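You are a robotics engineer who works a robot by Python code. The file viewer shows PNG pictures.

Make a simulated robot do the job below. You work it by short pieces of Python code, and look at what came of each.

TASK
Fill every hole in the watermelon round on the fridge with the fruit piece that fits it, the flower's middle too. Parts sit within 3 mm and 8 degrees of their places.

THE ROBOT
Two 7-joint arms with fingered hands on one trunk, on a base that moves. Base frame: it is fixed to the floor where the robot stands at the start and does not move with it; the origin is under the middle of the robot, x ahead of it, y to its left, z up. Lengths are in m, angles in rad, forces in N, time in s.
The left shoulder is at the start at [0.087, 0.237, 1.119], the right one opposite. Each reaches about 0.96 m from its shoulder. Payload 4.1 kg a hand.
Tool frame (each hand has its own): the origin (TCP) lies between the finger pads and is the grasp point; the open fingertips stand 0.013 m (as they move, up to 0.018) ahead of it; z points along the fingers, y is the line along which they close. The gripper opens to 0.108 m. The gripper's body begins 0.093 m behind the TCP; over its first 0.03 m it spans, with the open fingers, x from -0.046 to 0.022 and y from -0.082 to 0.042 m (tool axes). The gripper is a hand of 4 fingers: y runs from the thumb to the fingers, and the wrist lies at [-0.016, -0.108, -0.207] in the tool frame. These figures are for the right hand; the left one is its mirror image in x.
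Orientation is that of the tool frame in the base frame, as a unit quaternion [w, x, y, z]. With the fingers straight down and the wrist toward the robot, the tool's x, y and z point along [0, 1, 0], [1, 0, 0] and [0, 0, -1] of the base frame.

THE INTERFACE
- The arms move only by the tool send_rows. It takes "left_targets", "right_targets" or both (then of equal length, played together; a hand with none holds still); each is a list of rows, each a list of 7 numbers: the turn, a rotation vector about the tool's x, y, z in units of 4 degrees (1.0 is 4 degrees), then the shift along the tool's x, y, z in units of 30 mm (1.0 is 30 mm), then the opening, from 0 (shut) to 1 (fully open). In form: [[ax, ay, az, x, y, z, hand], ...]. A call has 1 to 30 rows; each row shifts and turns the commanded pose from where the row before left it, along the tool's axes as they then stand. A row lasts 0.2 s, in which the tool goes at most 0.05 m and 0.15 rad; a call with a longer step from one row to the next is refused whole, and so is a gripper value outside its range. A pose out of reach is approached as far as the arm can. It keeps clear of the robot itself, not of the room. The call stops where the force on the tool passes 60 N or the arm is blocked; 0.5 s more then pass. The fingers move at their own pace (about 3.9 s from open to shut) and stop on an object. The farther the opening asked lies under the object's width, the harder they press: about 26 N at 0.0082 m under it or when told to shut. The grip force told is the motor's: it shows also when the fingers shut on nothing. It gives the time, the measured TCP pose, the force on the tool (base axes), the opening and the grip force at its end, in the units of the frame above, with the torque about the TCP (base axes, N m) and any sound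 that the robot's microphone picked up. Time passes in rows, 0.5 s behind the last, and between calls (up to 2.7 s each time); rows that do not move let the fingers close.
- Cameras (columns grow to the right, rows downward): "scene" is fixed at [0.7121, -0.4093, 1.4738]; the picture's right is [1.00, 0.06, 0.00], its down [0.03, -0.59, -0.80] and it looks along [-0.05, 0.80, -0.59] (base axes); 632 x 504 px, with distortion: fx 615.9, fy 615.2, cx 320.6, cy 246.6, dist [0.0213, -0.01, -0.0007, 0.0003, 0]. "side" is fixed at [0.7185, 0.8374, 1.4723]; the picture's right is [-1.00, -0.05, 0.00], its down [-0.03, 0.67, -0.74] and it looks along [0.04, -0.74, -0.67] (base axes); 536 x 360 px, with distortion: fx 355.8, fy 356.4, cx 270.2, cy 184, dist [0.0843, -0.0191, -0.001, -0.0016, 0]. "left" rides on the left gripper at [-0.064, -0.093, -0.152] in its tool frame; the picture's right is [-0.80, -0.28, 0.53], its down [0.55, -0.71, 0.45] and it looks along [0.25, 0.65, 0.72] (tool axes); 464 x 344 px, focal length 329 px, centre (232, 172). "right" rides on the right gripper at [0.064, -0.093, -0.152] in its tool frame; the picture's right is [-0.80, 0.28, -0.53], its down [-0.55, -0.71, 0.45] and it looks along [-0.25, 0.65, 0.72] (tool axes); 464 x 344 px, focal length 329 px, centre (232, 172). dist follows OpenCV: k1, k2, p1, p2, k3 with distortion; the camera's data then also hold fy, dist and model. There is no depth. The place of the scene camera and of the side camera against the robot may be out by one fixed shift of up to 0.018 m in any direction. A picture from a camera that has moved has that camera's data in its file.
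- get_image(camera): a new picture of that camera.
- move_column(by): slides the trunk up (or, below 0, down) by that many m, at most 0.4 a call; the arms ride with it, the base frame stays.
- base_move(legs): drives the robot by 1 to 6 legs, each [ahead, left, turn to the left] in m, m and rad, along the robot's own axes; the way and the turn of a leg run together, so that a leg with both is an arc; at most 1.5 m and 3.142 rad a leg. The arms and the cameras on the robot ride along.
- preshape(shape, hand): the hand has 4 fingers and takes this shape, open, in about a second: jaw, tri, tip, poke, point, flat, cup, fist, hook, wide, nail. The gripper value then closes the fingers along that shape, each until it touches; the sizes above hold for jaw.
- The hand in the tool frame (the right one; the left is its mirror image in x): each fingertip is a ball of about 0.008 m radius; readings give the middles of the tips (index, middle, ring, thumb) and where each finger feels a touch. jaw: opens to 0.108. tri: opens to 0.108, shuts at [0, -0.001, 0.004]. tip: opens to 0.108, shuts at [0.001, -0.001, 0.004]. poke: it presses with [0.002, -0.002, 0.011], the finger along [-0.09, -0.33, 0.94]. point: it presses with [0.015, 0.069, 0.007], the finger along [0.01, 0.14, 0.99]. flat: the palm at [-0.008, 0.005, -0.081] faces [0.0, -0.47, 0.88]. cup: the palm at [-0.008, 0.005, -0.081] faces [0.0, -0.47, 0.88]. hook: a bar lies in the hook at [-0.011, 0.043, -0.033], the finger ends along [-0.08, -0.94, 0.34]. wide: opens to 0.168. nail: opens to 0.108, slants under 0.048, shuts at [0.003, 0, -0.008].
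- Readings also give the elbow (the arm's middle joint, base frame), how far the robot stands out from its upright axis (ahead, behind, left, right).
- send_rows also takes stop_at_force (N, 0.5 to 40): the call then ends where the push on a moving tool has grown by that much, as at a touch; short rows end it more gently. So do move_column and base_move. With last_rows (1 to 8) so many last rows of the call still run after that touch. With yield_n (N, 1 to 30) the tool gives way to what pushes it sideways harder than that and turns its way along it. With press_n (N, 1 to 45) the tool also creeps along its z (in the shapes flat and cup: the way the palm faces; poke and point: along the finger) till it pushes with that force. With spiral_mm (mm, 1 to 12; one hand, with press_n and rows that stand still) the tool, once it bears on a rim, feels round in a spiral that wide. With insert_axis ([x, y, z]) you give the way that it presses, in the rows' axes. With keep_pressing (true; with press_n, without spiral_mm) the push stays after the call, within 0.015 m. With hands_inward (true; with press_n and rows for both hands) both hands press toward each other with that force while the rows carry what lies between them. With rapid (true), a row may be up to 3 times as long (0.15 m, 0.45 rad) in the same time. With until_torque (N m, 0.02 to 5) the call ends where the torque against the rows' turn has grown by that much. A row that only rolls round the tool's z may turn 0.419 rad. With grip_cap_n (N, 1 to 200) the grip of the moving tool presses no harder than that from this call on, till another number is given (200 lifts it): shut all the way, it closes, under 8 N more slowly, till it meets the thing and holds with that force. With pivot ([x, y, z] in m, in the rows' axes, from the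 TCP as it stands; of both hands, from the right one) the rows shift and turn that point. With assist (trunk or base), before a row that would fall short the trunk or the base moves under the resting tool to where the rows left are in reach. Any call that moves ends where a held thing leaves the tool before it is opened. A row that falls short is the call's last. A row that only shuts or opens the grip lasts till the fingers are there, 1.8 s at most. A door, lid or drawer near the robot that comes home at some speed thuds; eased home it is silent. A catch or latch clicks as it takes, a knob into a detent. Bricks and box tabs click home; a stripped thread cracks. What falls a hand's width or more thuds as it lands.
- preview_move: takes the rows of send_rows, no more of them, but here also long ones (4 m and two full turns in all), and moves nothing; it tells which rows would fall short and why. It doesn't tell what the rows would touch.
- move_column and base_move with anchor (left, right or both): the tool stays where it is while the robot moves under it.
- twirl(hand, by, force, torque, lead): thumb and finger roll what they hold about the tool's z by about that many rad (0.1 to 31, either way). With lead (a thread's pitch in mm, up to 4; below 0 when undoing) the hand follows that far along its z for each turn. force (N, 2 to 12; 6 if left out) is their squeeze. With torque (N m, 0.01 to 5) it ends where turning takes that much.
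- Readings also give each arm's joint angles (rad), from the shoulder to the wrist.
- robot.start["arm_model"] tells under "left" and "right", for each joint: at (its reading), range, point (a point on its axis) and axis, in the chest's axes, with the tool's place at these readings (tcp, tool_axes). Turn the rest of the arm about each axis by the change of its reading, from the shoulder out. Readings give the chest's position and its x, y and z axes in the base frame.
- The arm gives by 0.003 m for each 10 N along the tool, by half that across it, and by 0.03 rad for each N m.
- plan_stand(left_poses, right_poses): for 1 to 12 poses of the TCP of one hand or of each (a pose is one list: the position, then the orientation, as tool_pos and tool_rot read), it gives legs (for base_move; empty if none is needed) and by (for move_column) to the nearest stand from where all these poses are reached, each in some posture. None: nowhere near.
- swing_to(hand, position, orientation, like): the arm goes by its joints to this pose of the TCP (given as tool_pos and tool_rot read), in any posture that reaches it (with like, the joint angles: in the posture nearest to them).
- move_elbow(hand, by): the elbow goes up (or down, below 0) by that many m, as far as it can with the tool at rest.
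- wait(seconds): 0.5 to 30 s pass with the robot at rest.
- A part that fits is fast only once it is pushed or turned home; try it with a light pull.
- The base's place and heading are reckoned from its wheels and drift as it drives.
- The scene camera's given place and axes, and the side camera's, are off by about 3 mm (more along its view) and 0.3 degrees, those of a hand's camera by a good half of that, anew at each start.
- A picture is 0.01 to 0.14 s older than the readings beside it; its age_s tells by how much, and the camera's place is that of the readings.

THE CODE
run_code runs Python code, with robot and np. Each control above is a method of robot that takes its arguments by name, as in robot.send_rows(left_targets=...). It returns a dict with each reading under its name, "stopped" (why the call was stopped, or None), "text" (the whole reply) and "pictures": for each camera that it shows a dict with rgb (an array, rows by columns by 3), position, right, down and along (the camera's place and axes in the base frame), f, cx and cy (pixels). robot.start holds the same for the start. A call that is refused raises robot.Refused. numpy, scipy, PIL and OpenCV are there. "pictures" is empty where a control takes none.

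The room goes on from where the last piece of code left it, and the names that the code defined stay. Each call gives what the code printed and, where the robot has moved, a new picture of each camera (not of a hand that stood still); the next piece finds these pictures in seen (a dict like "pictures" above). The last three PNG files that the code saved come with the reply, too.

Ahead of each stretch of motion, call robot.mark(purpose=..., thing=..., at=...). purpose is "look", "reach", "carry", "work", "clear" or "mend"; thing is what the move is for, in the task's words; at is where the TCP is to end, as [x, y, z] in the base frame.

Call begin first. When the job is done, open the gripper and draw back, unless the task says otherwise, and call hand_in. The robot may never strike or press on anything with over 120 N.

Request:
begin()

```text
The code runs in /workdir/runs/start0.
t: 0.0
left_tool_pos: [0.5715, 0.4067, 1.1328]
left_tool_rot: [0.0, 0.707, 0.707, -0.002]
left_force: [-0.3, 0.0, 0.0]
left_moment: [-0.02, -0.03, 0.02]
left_grip_width: 0.1076
left_grip_force: 0.1
left_shape: jaw
left_fingertips: [[-0.0088, 0.0604, 0.004], [0.0092, 0.0628, 0.0034], [0.0284, 0.0619, 0.0001], [0.0077, -0.0612, 0.0015]]
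left_joint angles: [0.869, 1.391, -0.168, 2.1, 1.384, -1.714, 0.791]
left_elbow: [0.2456, 0.5861, 1.1277]
right_tool_pos: [0.5508, -0.111, 1.0988]
right_tool_rot: [0.0, 0.708, 0.707, -0.001]
right_force: [0.6, -0.5, -0.5]
right_moment: [0.0, -0.01, 0.0]
right_grip_width: 0.1078
right_grip_force: 0.1
right_shape: jaw
right_fingertips: [[0.0086, 0.0607, 0.0039], [-0.0098, 0.0619, 0.0039], [-0.0278, 0.0616, 0.0], [-0.0072, -0.0606, 0.0016]]
right_joint angles: [1.574, 1.004, -0.871, 1.946, -1.841, 1.737, -1.934]
right_elbow: [0.3982, -0.4482, 1.218]
trunk travel left (down, up): [-0.618, 0.322]
robot x, y, heading: [-0.0006, 0.0003, 0.001]
stands out: [0.654, 0.289, 0.668, 0.519]
chest position: [0.004, 0.0024, 1.111]
chest axes: [[1.0, 0.0, -0.0038], [0.0, 1.0, -0.001], [0.0038, 0.001, 1.0]]
at 0 s; pictures: scene, right, left, side
```

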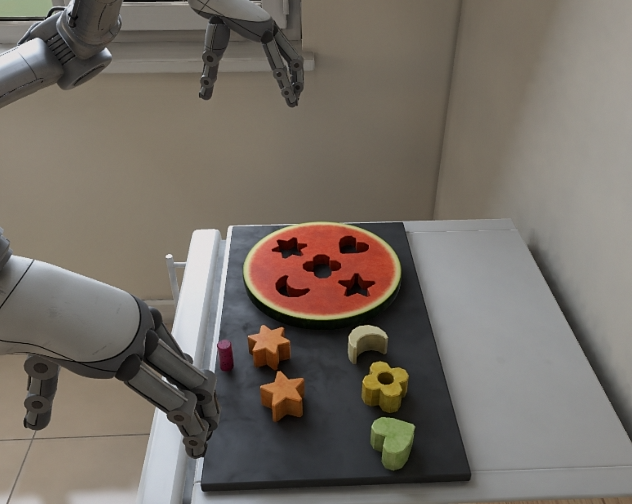

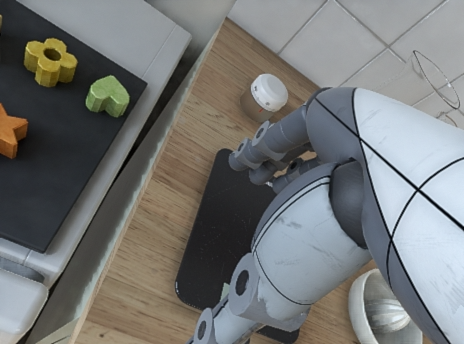

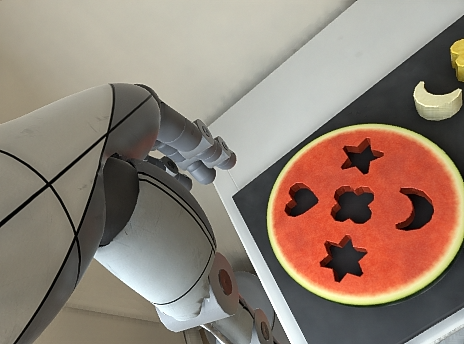

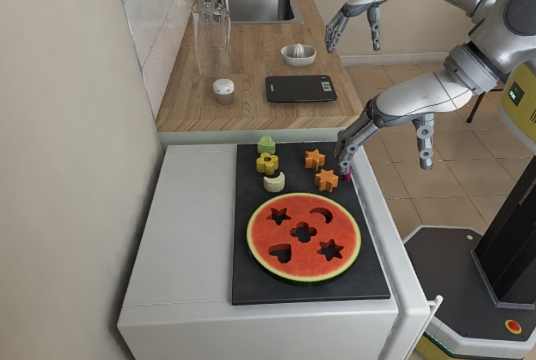

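```python
import cv2, os, pickle
from PIL import Image
S=robot.start
print(S.keys())
P=S['pictures']
for k,v in P.items():
    print(k,{a:(b if a!='rgb' else b.shape) for a,b in v.items()})
print(S['arm_model'])
def crop(pic,box,scale,name):
    im=pic['rgb'] if isinstance(pic,dict) else pic
    x0,y0,x1,y1=box
    c=cv2.resize(im[y0:y1,x0:x1],None,fx=scale,fy=scale,interpolation=cv2.INTER_CUBIC)
    Image.fromarray(c).save(name)
crop(P['scene'],(190,210,480,500),4,'a.png')
crop(P['side'],(220,120,400,310),6,'b.png')
crop(P['left'],(240,30,464,320),4,'c.png')
```

```text
dict_keys(['stopped', 'text', 't', 'left_tool_pos', 'left_tool_rot', 'left_force', 'left_moment', 'left_grip_width', 'left_grip_force', 'left_shape', 'left_fingertips', 'left_joint angles', 'left_elbow', 'right_tool_pos', 'right_tool_rot', 'right_force', 'right_moment', 'right_grip_width', 'right_grip_force', 'right_shape', 'right_fingertips', 'right_joint angles', 'right_elbow', 'trunk travel left (down, up)', 'robot x, y, heading', 'stands out', 'chest position', 'chest axes', 'pictures', 'arm_model'])
scene {'position': array([ 0.7121, -0.4093,  1.4738]), 'right': array([0.9984, 0.0565, 0.    ]), 'down': array([ 0.0336, -0.5935, -0.8041]), 'along': array([-0.0454,  0.8028, -0.5945]), 'f': 615.9, 'cx': 320.6, 'cy': 246.6, 'fy': 615.2, 'dist': array([ 0.0213, -0.01  , -0.0007,  0.0003,  0.    ]), 'model': 'radial', 'age_s': 0.086, 'rgb': (504, 632, 3)}
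right {'position': array([ 0.4585, -0.046 ,  1.2509]), 'right': array([ 0.2847, -0.7973,  0.5323]), 'down': array([-0.7052, -0.5502, -0.447 ]), 'along': array([ 0.6493, -0.2481, -0.7189]), 'f': 328.8, 'cx': 232.0, 'cy': 172.0, 'age_s': 0.046, 'rgb': (344, 464, 3)}
left {'position': array([0.4795, 0.3419, 1.2847]), 'right': array([-0.284 , -0.7994, -0.5295]), 'down': array([-0.7066,  0.5477, -0.448 ]), 'along': array([ 0.6482,  0.247 , -0.7203]), 'f': 328.8, 'cx': 232.0, 'cy': 172.0, 'age_s': 0.035, 'rgb': (344, 464, 3)}
side {'position': array([0.7185, 0.8374, 1.4723]), 'right': array([-0.9988, -0.0488,  0.    ]), 'down': array([-0.0329,  0.6722, -0.7396]), 'along': array([ 0.0361, -0.7388, -0.673 ]), 'f': 355.8, 'cx': 270.2, 'cy': 184.0, 'fy': 356.4, 'dist': array([ 0.0843, -0.0191, -0.001 , -0.0016,  0.    ]), 'model': 'radial', 'age_s': 0.057, 'rgb': (360, 536, 3)}
{'left': {'at': [0.86848, 1.39068, -0.16755, 2.09981, 1.38352, -1.71374, 0.79116], 'range': [[-1.15192, 2.96706], [-0.40143, 2.56563], [-2.56563, 2.56563], [0.03491, 2.51327], [-2.86234, 2.86234], [-2.00713, 2.00713], [-3.00197, 3.00197]], 'point': [[0.0657, 0.1646, 0.0007], [0.0823, 0.2359, 0.0082], [0.1228, 0.3433, 0.0058], [0.2409, 0.5856, 0.0195], [0.3118, 0.5325, 0.0851], [0.4535, 0.4203, 0.2333], [0.4869, 0.4203, 0.1896]], 'axis': [[0.0011, -0.955, -0.2965], [0.6432, -0.2263, 0.7315], [-0.3526, -0.9355, 0.0206], [0.5629, -0.2297, -0.794], [-0.4674, 0.7038, -0.5349], [-0.565, -0.7032, -0.4316], [-0.6064, -0.0008, 0.7952]], 'slides': [False, False, False, False, False, False, False], 'tcp': [0.563, 0.4043, 0.027], 'tool_axes': [[-0.0007, 1.0, 0.0005], [1.0, 0.0007, 0.0058], [0.0058, 0.0005, -1.0]]}, 'right': {'at': [1.57446, 1.00356, -0.87162, 1.94534, -1.8422, 1.73625, -1.93382], 'range': [[-1.15192, 2.96706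], [-0.40143, 2.56563], [-2.56563, 2.56563], [0.03491, 2.51327], [-2.86234, 2.86234], [-2.00713, 2.00713], [-3.00197, 3.00197]], 'point': [[0.0657, -0.1668, 0.0004], [0.0874, -0.2339, 0.0213], [0.1749, -0.3048, 0.0438], [0.3946, -0.4467, 0.1105], [0.4414, -0.3588, 0.1577], [0.433, -0.1287, 0.198], [0.4664, -0.1287, 0.1543]], 'axis': [[-0.0011, -0.9556, 0.2946], [0.0074, -0.2946, -0.9556], [0.7618, -0.6173, 0.1962], [-0.4226, -0.2441, 0.8729], [0.1782, 0.9219, 0.344], [-0.7428, 0.3553, -0.5674], [0.6072, 0.0006, -0.7946]], 'slides': [False, False, False, False, False, False, False], 'tcp': [0.5426, -0.1123, -0.0082], 'tool_axes': [[-0.0001, 1.0, 0.0006], [1.0, 0.0001, 0.0067], [0.0067, 0.0006, -1.0]]}}
at 0 s; pictures: a.png, b.png, c.png
```

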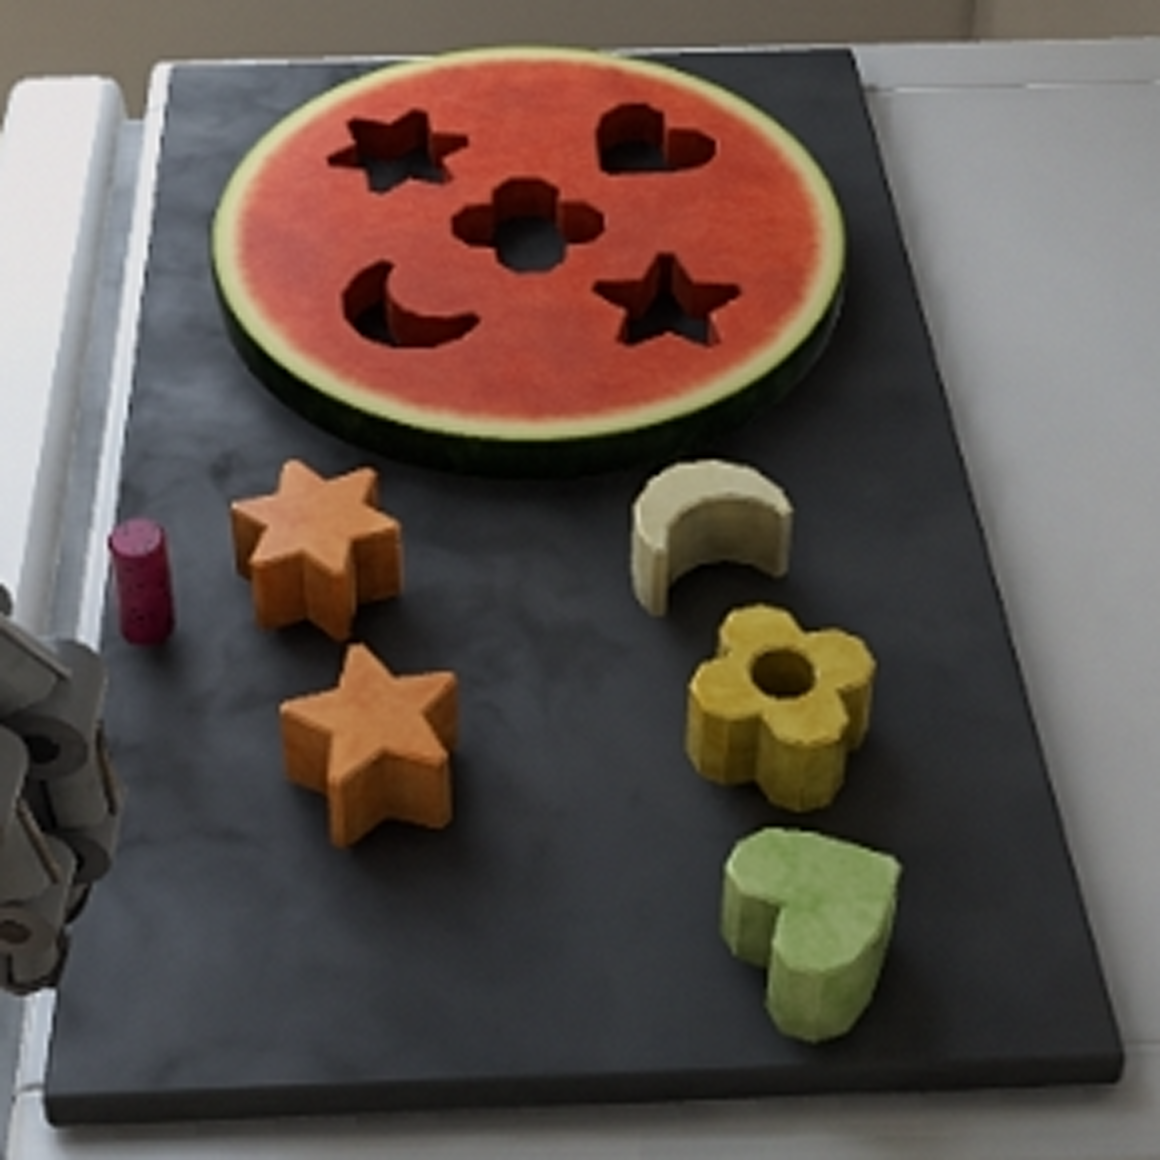

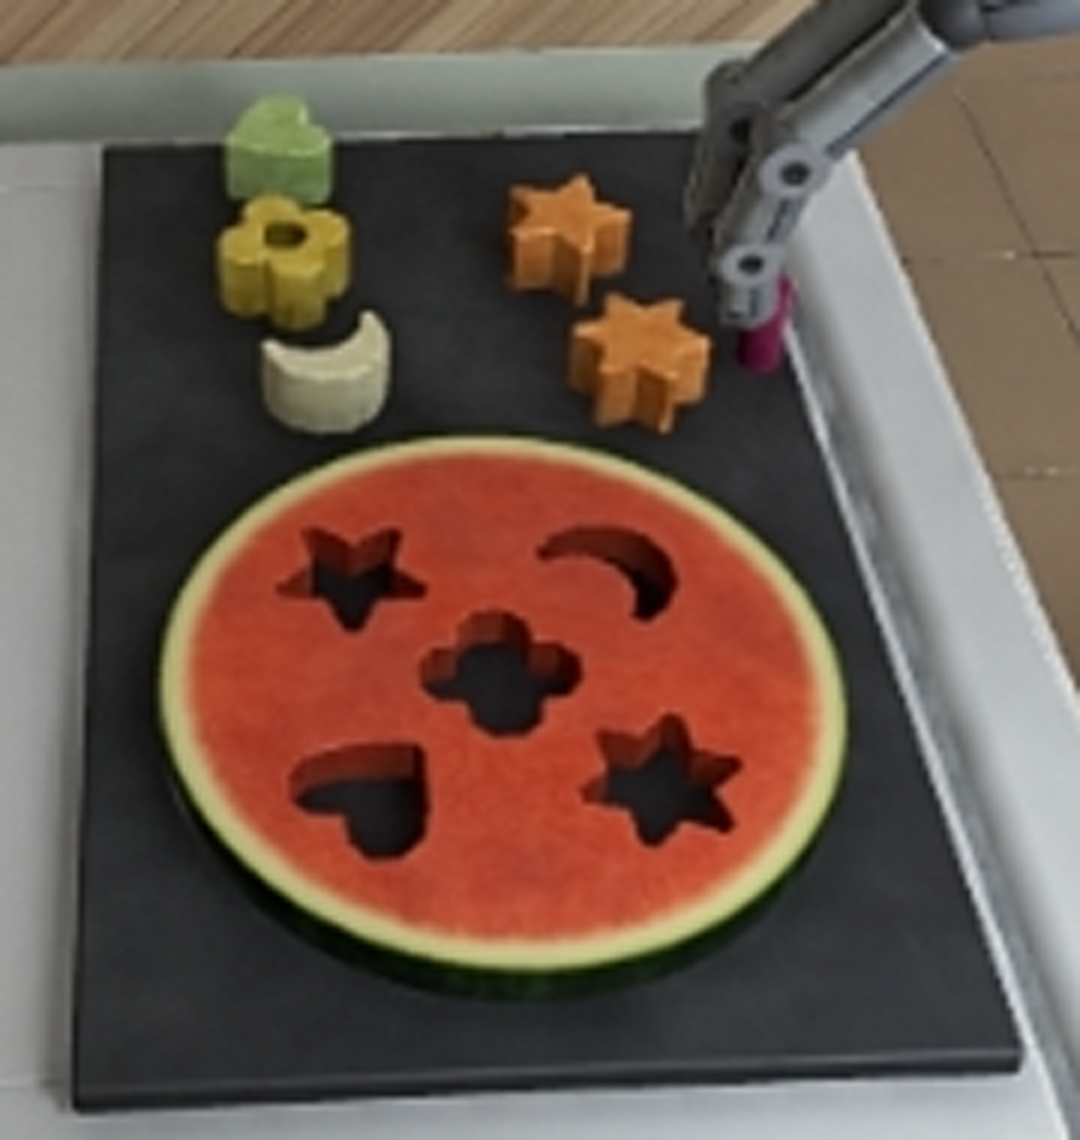

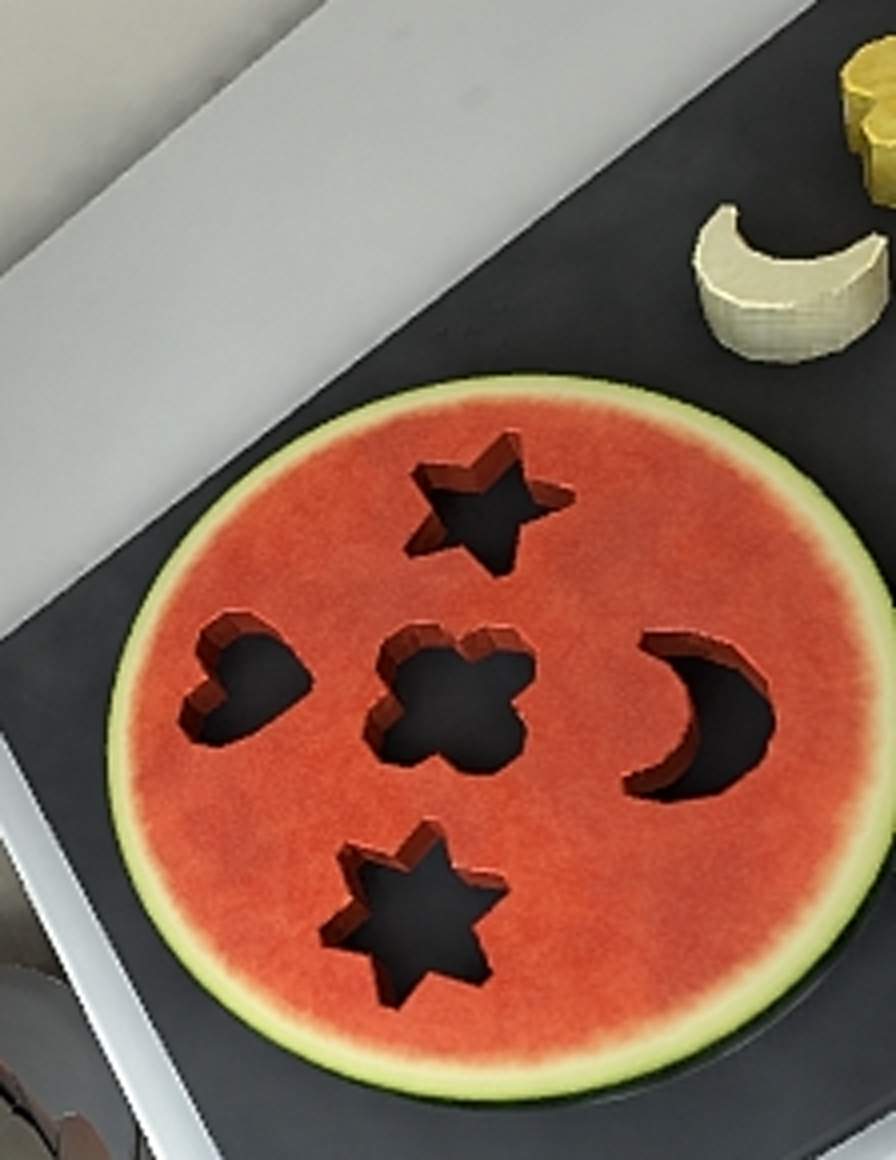

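```python
from scipy.spatial.transform import Rotation as Rot
from scipy.optimize import least_squares
def camR(c): 
    R=np.array([c['right'],c['down'],c['along']],float)
    u,s,vt=np.linalg.svd(R); return u@vt
def proj(c,X):
    X=np.atleast_2d(X); p=(X-c['position'])@camR(c).T
    x=p[:,0]/p[:,2]; y=p[:,1]/p[:,2]
    if 'dist' in c:
        k1,k2,p1,p2,k3=c['dist']; r2=x*x+y*y; d=1+k1*r2+k2*r2*r2+k3*r2**3
        x,y=x*d+2*p1*x*y+p2*(r2+2*x*x), y*d+p1*(r2+2*y*y)+2*p2*x*y
    return np.stack([c['f']*x+c['cx'],c.get('fy',c['f'])*y+c['cy']],1)
def ray(c,uv):
    uv=np.atleast_2d(np.array(uv,float))
    K=np.array([[c['f'],0,c['cx']],[0,c.get('fy',c['f']),c['cy']],[0,0,1]])
    n=cv2.undistortPoints(uv.reshape(-1,1,2),K,np.array(c.get('dist',np.zeros(5)),float)).reshape(-1,2)
    d=np.c_[n,np.ones(len(n))]@camR(c)
    return d/np.linalg.norm(d,axis=1,keepdims=True)
def onz(c,uv,z):
    d=ray(c,uv); t=(z-c['position'][2])/d[:,2]; return c['position']+d*t[:,None]
def tri(obs):
    A=np.zeros((3,3));b=np.zeros(3)
    for c,uv in obs:
        d=ray(c,uv)[0]; M=np.eye(3)-np.outer(d,d); A+=M; b+=M@c['position']
    X=np.linalg.solve(A,b)
    return X,[np.round(proj(c,X)[0]-uv,1) for c,uv in obs]
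sc=lambda x,y:np.array([190+(x+.5)/4-.5,210+(y+.5)/4-.5])
sd=lambda x,y:np.array([220+(x+.5)/6-.5,120+(y+.5)/6-.5])
lf=lambda x,y:np.array([240+(x+.5)/4-.5,30+(y+.5)/4-.5])
feats={'heart tip hole':(sc(602,172),sd(424,744),lf(314,681)),
'moon hole tipA':(sc(388,261),sd(638,617),lf(625,787)),
'moon hole tipB':(sc(478,318),sd(538,551),lf(641,640)),
'star5 tip far':(sc(667,254),sd(353,631),lf(406,553)),
'star5 tip left':(sc(594,288),sd(427,592),lf(504,576)),
'star5 tip right':(sc(740,289),sd(277,591),lf(415,467)),
'moon tip1':(sc(657,548),sd(370,313),lf(880,238)),
'moon tip2':(sc(787,512),sd(266,342),lf(728,206)),
}
for k,(a,b,c) in feats.items():
    print(k,'ss',tri([(P['scene'],a),(P['side'],b)]),'\n   sl',tri([(P['scene'],a),(P['left'],c)]),'\n   dl',tri([(P['side'],b),(P['left'],c)]))
for k,(a,b) in {'bc1':(sc(47,1095),sd(715,130)),'bc2':(sc(1123,1050),sd(104,149)),'bc3':(sc(851,49),sd(75,1092)),'bc4':(sc(170,65),sd(1021,1050)),'flower':(sc(781,671),sd(285,233))}.items():
    print(k,tri([(P['scene'],a),(P['side'],b)]))
crop(P['right'],(0,0,200,200),5,'a.png')
```

```text
heart tip hole ss (array([0.69926788, 0.37263097, 0.8841494 ]), [array([0.2, 0. ]), array([0.2, 0. ])]) 
   sl (array([0.70301746, 0.37712398, 0.88481247]), [array([ 2.6, -1.9]), array([3.3, 2.3])]) 
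   dl (array([0.70127235, 0.37931644, 0.89448917]), [array([-0.7, -0.6]), array([0. , 1.4])])
moon hole tipA ss (array([0.62092326, 0.31100608, 0.88478035]), [array([0.7, 0.1]), array([ 0.5, -0. ])]) 
   sl (array([0.62317724, 0.31723233, 0.8825486 ]), [array([ 2.7, -1.3]), array([3.6, 2.5])]) 
   dl (array([0.62349607, 0.31938721, 0.89390565]), [array([0., 0.]), array([-0. , -0.1])])
moon hole tipB ss (array([0.65676965, 0.27993583, 0.8847714 ]), [array([0.4, 0. ]), array([ 0.3, -0. ])]) 
   sl (array([0.65976023, 0.28795093, 0.88110162]), [array([ 2.8, -1.5]), array([3.6, 2.3])]) 
   dl (array([0.65817578, 0.29113711, 0.89606091]), [array([0.2, 0.2]), array([-0. , -0.4])])
star5 tip far ss (array([0.72547162, 0.32241912, 0.88397919]), [array([0.2, 0. ]), array([0.1, 0. ])]) 
   sl (array([0.7288703 , 0.32886382, 0.88234503]), [array([ 2.4, -1.7]), array([2.9, 1.9])]) 
   dl (array([0.72586087, 0.33105464, 0.89427105]), [array([-0.1, -0.1]), array([0. , 0.3])])
star5 tip left ss (array([0.69854935, 0.30143882, 0.88328626]), [array([0.2, 0. ]), array([0.2, 0. ])]) 
   sl (array([0.7020046 , 0.30793219, 0.88146403]), [array([ 2.7, -1.7]), array([3.3, 2.1])]) 
   dl (array([0.69958528, 0.31080908, 0.89401688]), [array([-0.1, -0.1]), array([0. , 0.3])])
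star5 tip right ss (array([0.75358919, 0.30385244, 0.8834313 ]), [array([ 0.6, -0. ]), array([0.4, 0. ])]) 
   sl (array([0.75650546, 0.30939876, 0.88261902]), [array([ 2.5, -1.9]), array([2.9, 1.8])]) 
   dl (array([0.754158  , 0.31197929, 0.89287229]), [array([-0.1, -0.1]), array([0. , 0.3])])
moon tip1 ss (array([0.72363492, 0.15689525, 0.89500842]), [array([0.3, 0. ]), array([0.2, 0. ])]) 
   sl (array([0.72738206, 0.16226379, 0.89315941]), [array([ 3.2, -1.8]), array([3.9, 1.9])]) 
   dl (array([0.72411993, 0.16925822, 0.90584175]), [array([-0.1, -0.1]), array([-0. ,  0.3])])
moon tip2 ss (array([0.76606838, 0.17650113, 0.89423893]), [array([ 0.2, -0. ]), array([0.1, 0. ])]) 
   sl (array([0.76984704, 0.18209333, 0.89246716]), [array([ 2.8, -1.9]), array([3.3, 1.7])]) 
   dl (array([0.76562202, 0.18811988, 0.90469712]), [array([-0.1, -0.1]), array([-0. ,  0.2])])
bc1 (array([ 0.55982122, -0.02730765,  0.86209768]), [array([0.3, 0.1]), array([ 0.1, -0. ])])
bc2 (array([0.85568036, 0.00319723, 0.86259904]), [array([-0.1,  0. ]), array([-0., -0.])])
bc3 (array([0.80541427, 0.49572656, 0.86388207]), [array([ 0.2, -0. ]), array([0.2, 0. ])])
bc4 (array([0.51005886, 0.46544412, 0.86391213]), [array([1.1, 0.3]), array([ 1.1, -0.1])])
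flower (array([0.76207858, 0.10617306, 0.89593552]), [array([ 0.2, -0. ]), array([0.1, 0. ])])
at 0 s; pictures: a.png
```

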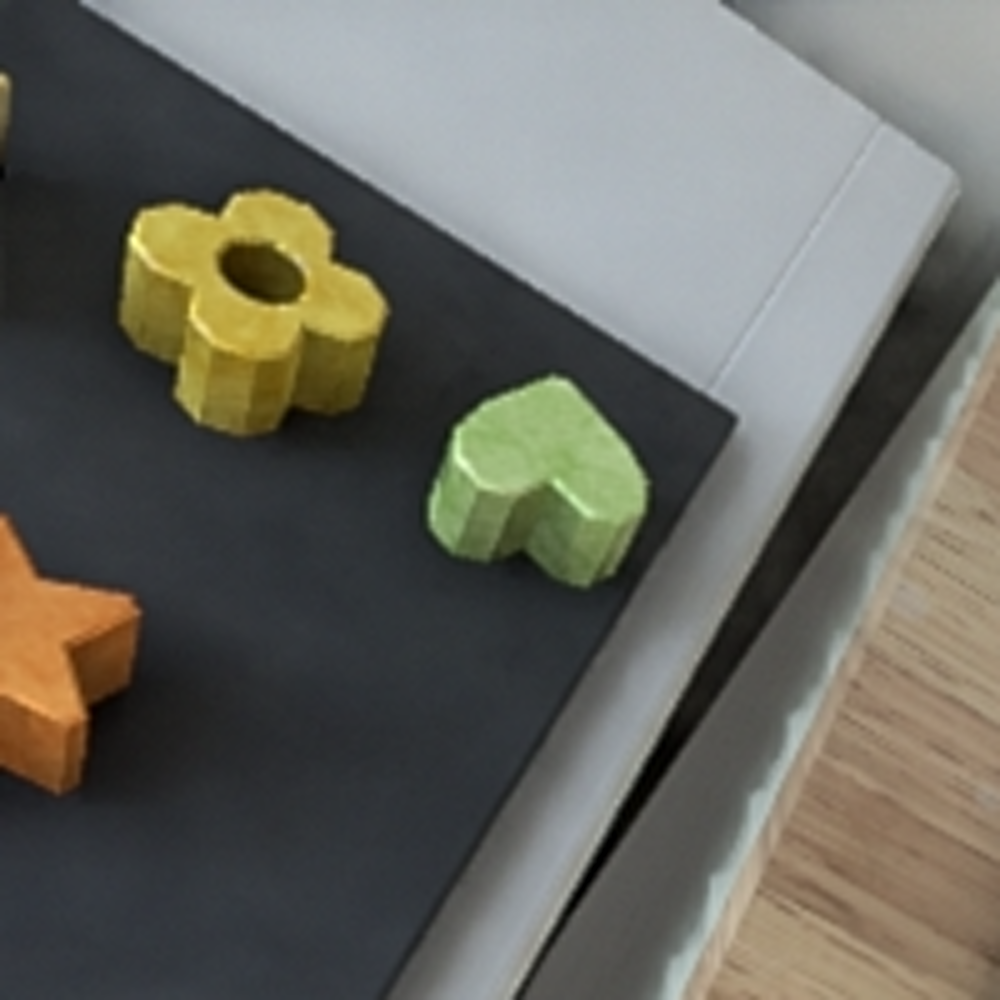

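```python
def rect(c,z,x0,x1,y0,y1,res=0.00025,img=None):
    xs=np.arange(x0,x1,res); ys=np.arange(y1,y0,-res)
    X,Y=np.meshgrid(xs,ys)
    uv=proj(c,np.c_[X.ravel(),Y.ravel(),np.full(X.size,z)]).reshape(*X.shape,2).astype(np.float32)
    return cv2.remap(c['rgb'] if img is None else img,uv[...,0],uv[...,1],cv2.INTER_CUBIC)
def grid(im,x0,x1,y0,y1,res,step=0.02):
    im=im.copy()
    for x in np.arange(np.ceil(x0/step)*step,x1,step):
        u=int(round((x-x0)/res)); cv2.line(im,(u,0),(u,8),(255,255,255),1); cv2.putText(im,'%.2f'%x,(u-15,22),0,0.4,(255,255,255),1)
        for y in np.arange(np.ceil(y0/step)*step,y1,step):
            v=int(round((y1-y)/res)); cv2.circle(im,(u,v),1,(0,255,255),-1)
    for y in np.arange(np.ceil(y0/step)*step,y1,step):
        v=int(round((y1-y)/res)); cv2.putText(im,'%.2f'%y,(2,v+4),0,0.4,(255,255,255),1)
    return im
def avg(cam,n=6):
    ps=[robot.get_image(camera=cam)['pictures'][cam] for i in range(n)]
    c=dict(ps[-1]); c['rgb']=np.clip(np.mean([p['rgb'].astype(float) for p in ps],0)+.5,0,255).astype(np.uint8); return c
A0={k:avg(k) for k in ['scene','side','left','right']}
for k in A0: print(k,A0[k]['position'],A0[k]['along'])
B=(0.54,0.82,0.0,0.22)
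Image.fromarray(grid(rect(A0['scene'],0.895,*B),*B,0.00025)).save('a.png')
B=(0.55,0.80,0.22,0.46)
Image.fromarray(grid(rect(A0['side'],0.884,*B),*B,0.00025)).save('b.png')
Image.fromarray(grid(rect(A0['left'],0.890,*B),*B,0.00025)).save('c.png')
```

```text
scene [ 0.7121 -0.4093  1.4738] [-0.0454  0.8028 -0.5945]
side [0.7185 0.8374 1.4723] [ 0.0361 -0.7388 -0.673 ]
left [0.4795 0.3419 1.2847] [ 0.6482  0.247  -0.7203]
right [ 0.4585 -0.046   1.2509] [ 0.6493 -0.2481 -0.7189]
at 0 s; pictures: a.png, b.png, c.png
```

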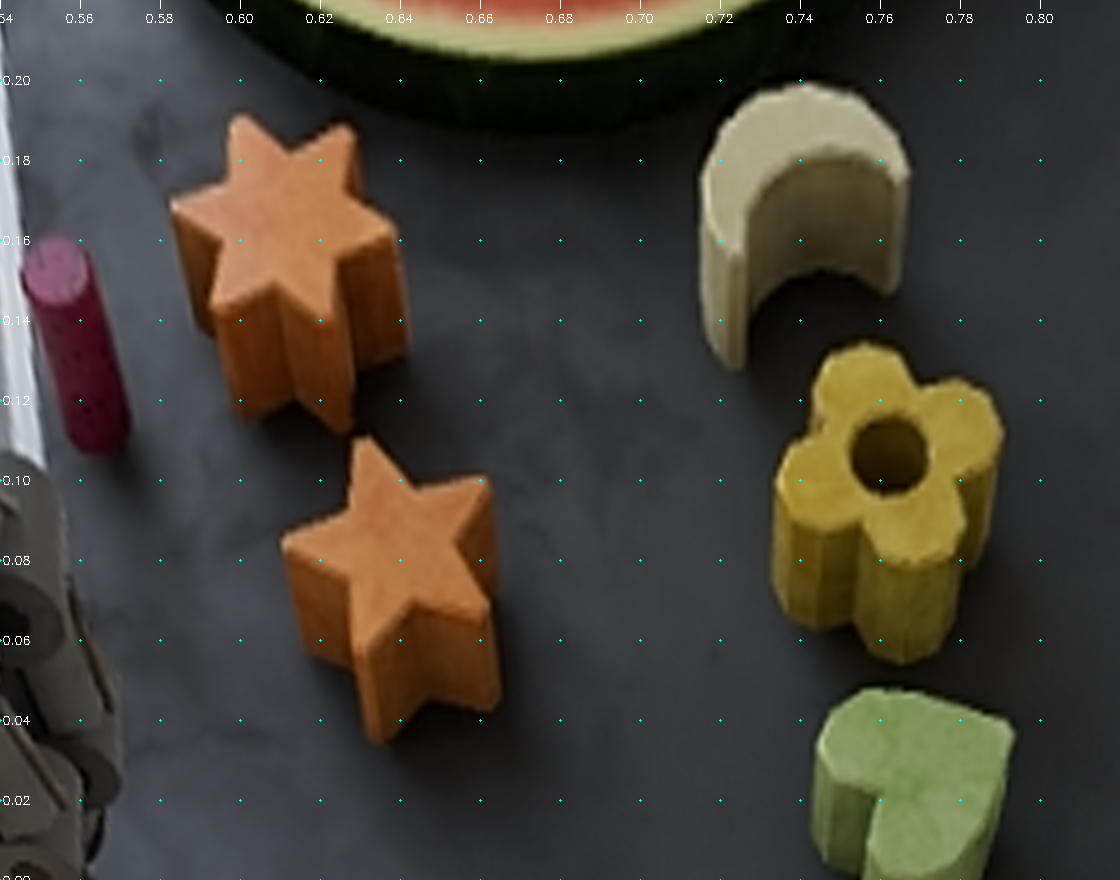

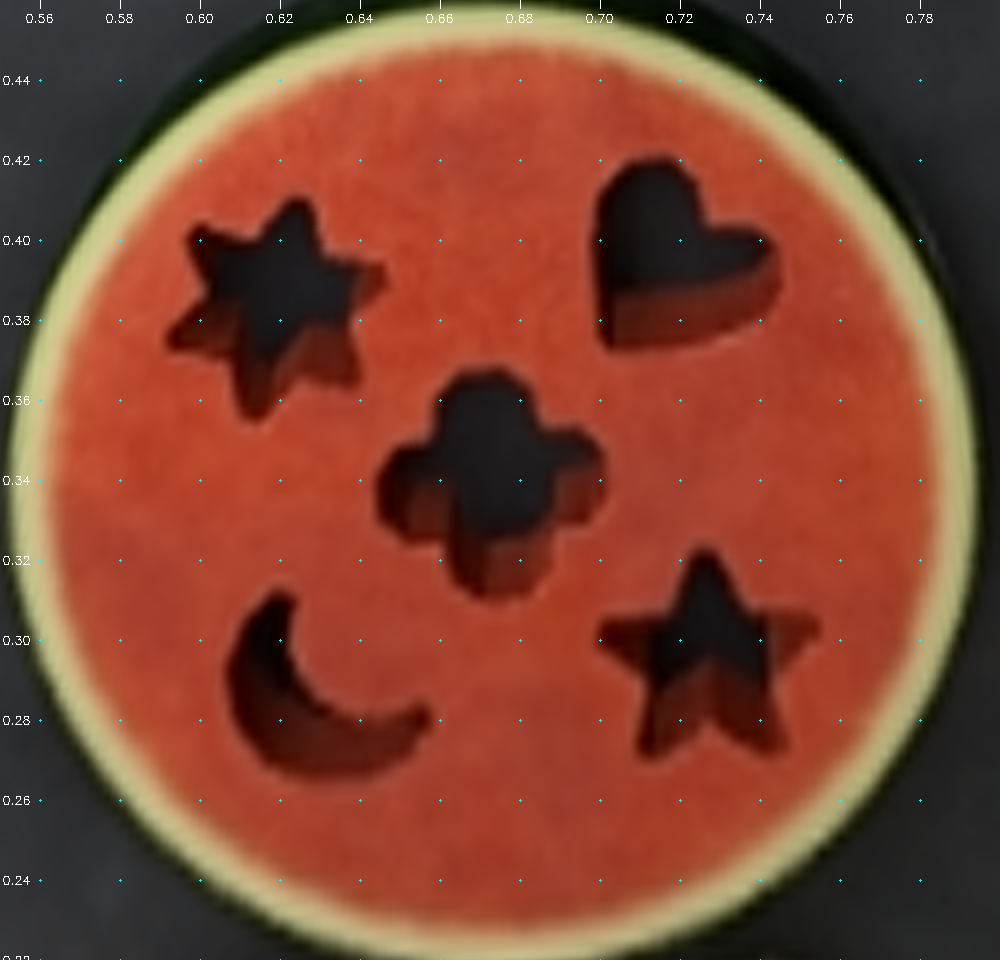

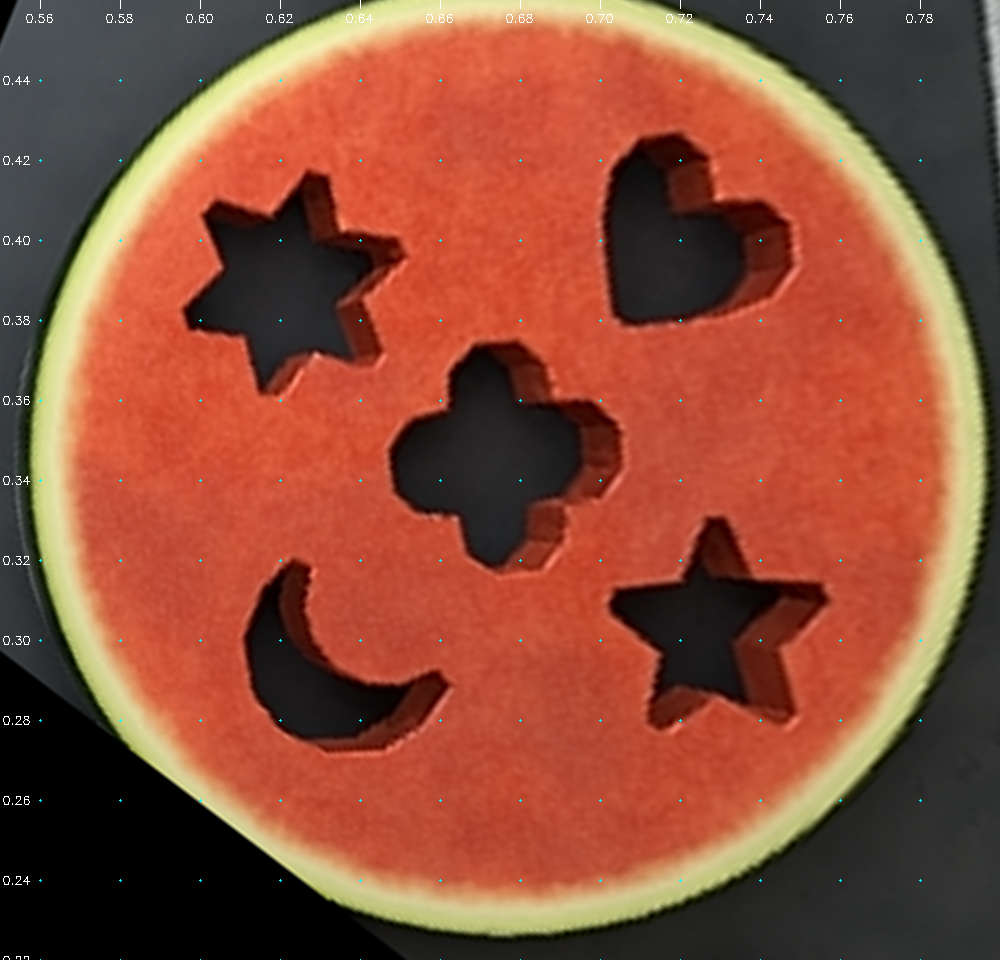

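```python
Hc={'star6':(0.6235,0.3895),'heart':(0.722,0.402),'flower':(0.6765,0.346),'moon':(0.636,0.296),'star5':(0.730,0.302)}
Pc={'star6':(0.611,0.166),'heart':(0.768,0.026),'flower':(0.762,0.106),'moon':(0.741,0.175),'star5':(0.639,0.083)}
def tiles(c,z,cs,h=0.036,res=0.000144):
    ts=[]
    for k,(x,y) in cs.items():
        ts.append(rect(c,z,x-h,x+h-1e-9,y-h+1e-9,y+h,res)[:500,:500])
    while len(ts)%3: ts.append(np.zeros_like(ts[0]))
    return np.vstack([np.hstack(ts[i:i+3]) for i in range(0,len(ts),3)])
Image.fromarray(tiles(A0['left'],0.890,Hc)).save('a.png')
Image.fromarray(tiles(A0['scene'],0.895,Pc)).save('b.png')
Image.fromarray(np.vstack([tiles(A0['right'],0.900,{'h':(0.772,0.033),'f':(0.766,0.113),'s':(0.643,0.09)}),tiles(A0['left'],0.900,{'m':(0.745,0.182)})])).save('c.png')
```

```text
at 0 s; pictures: a.png, b.png, c.png
```

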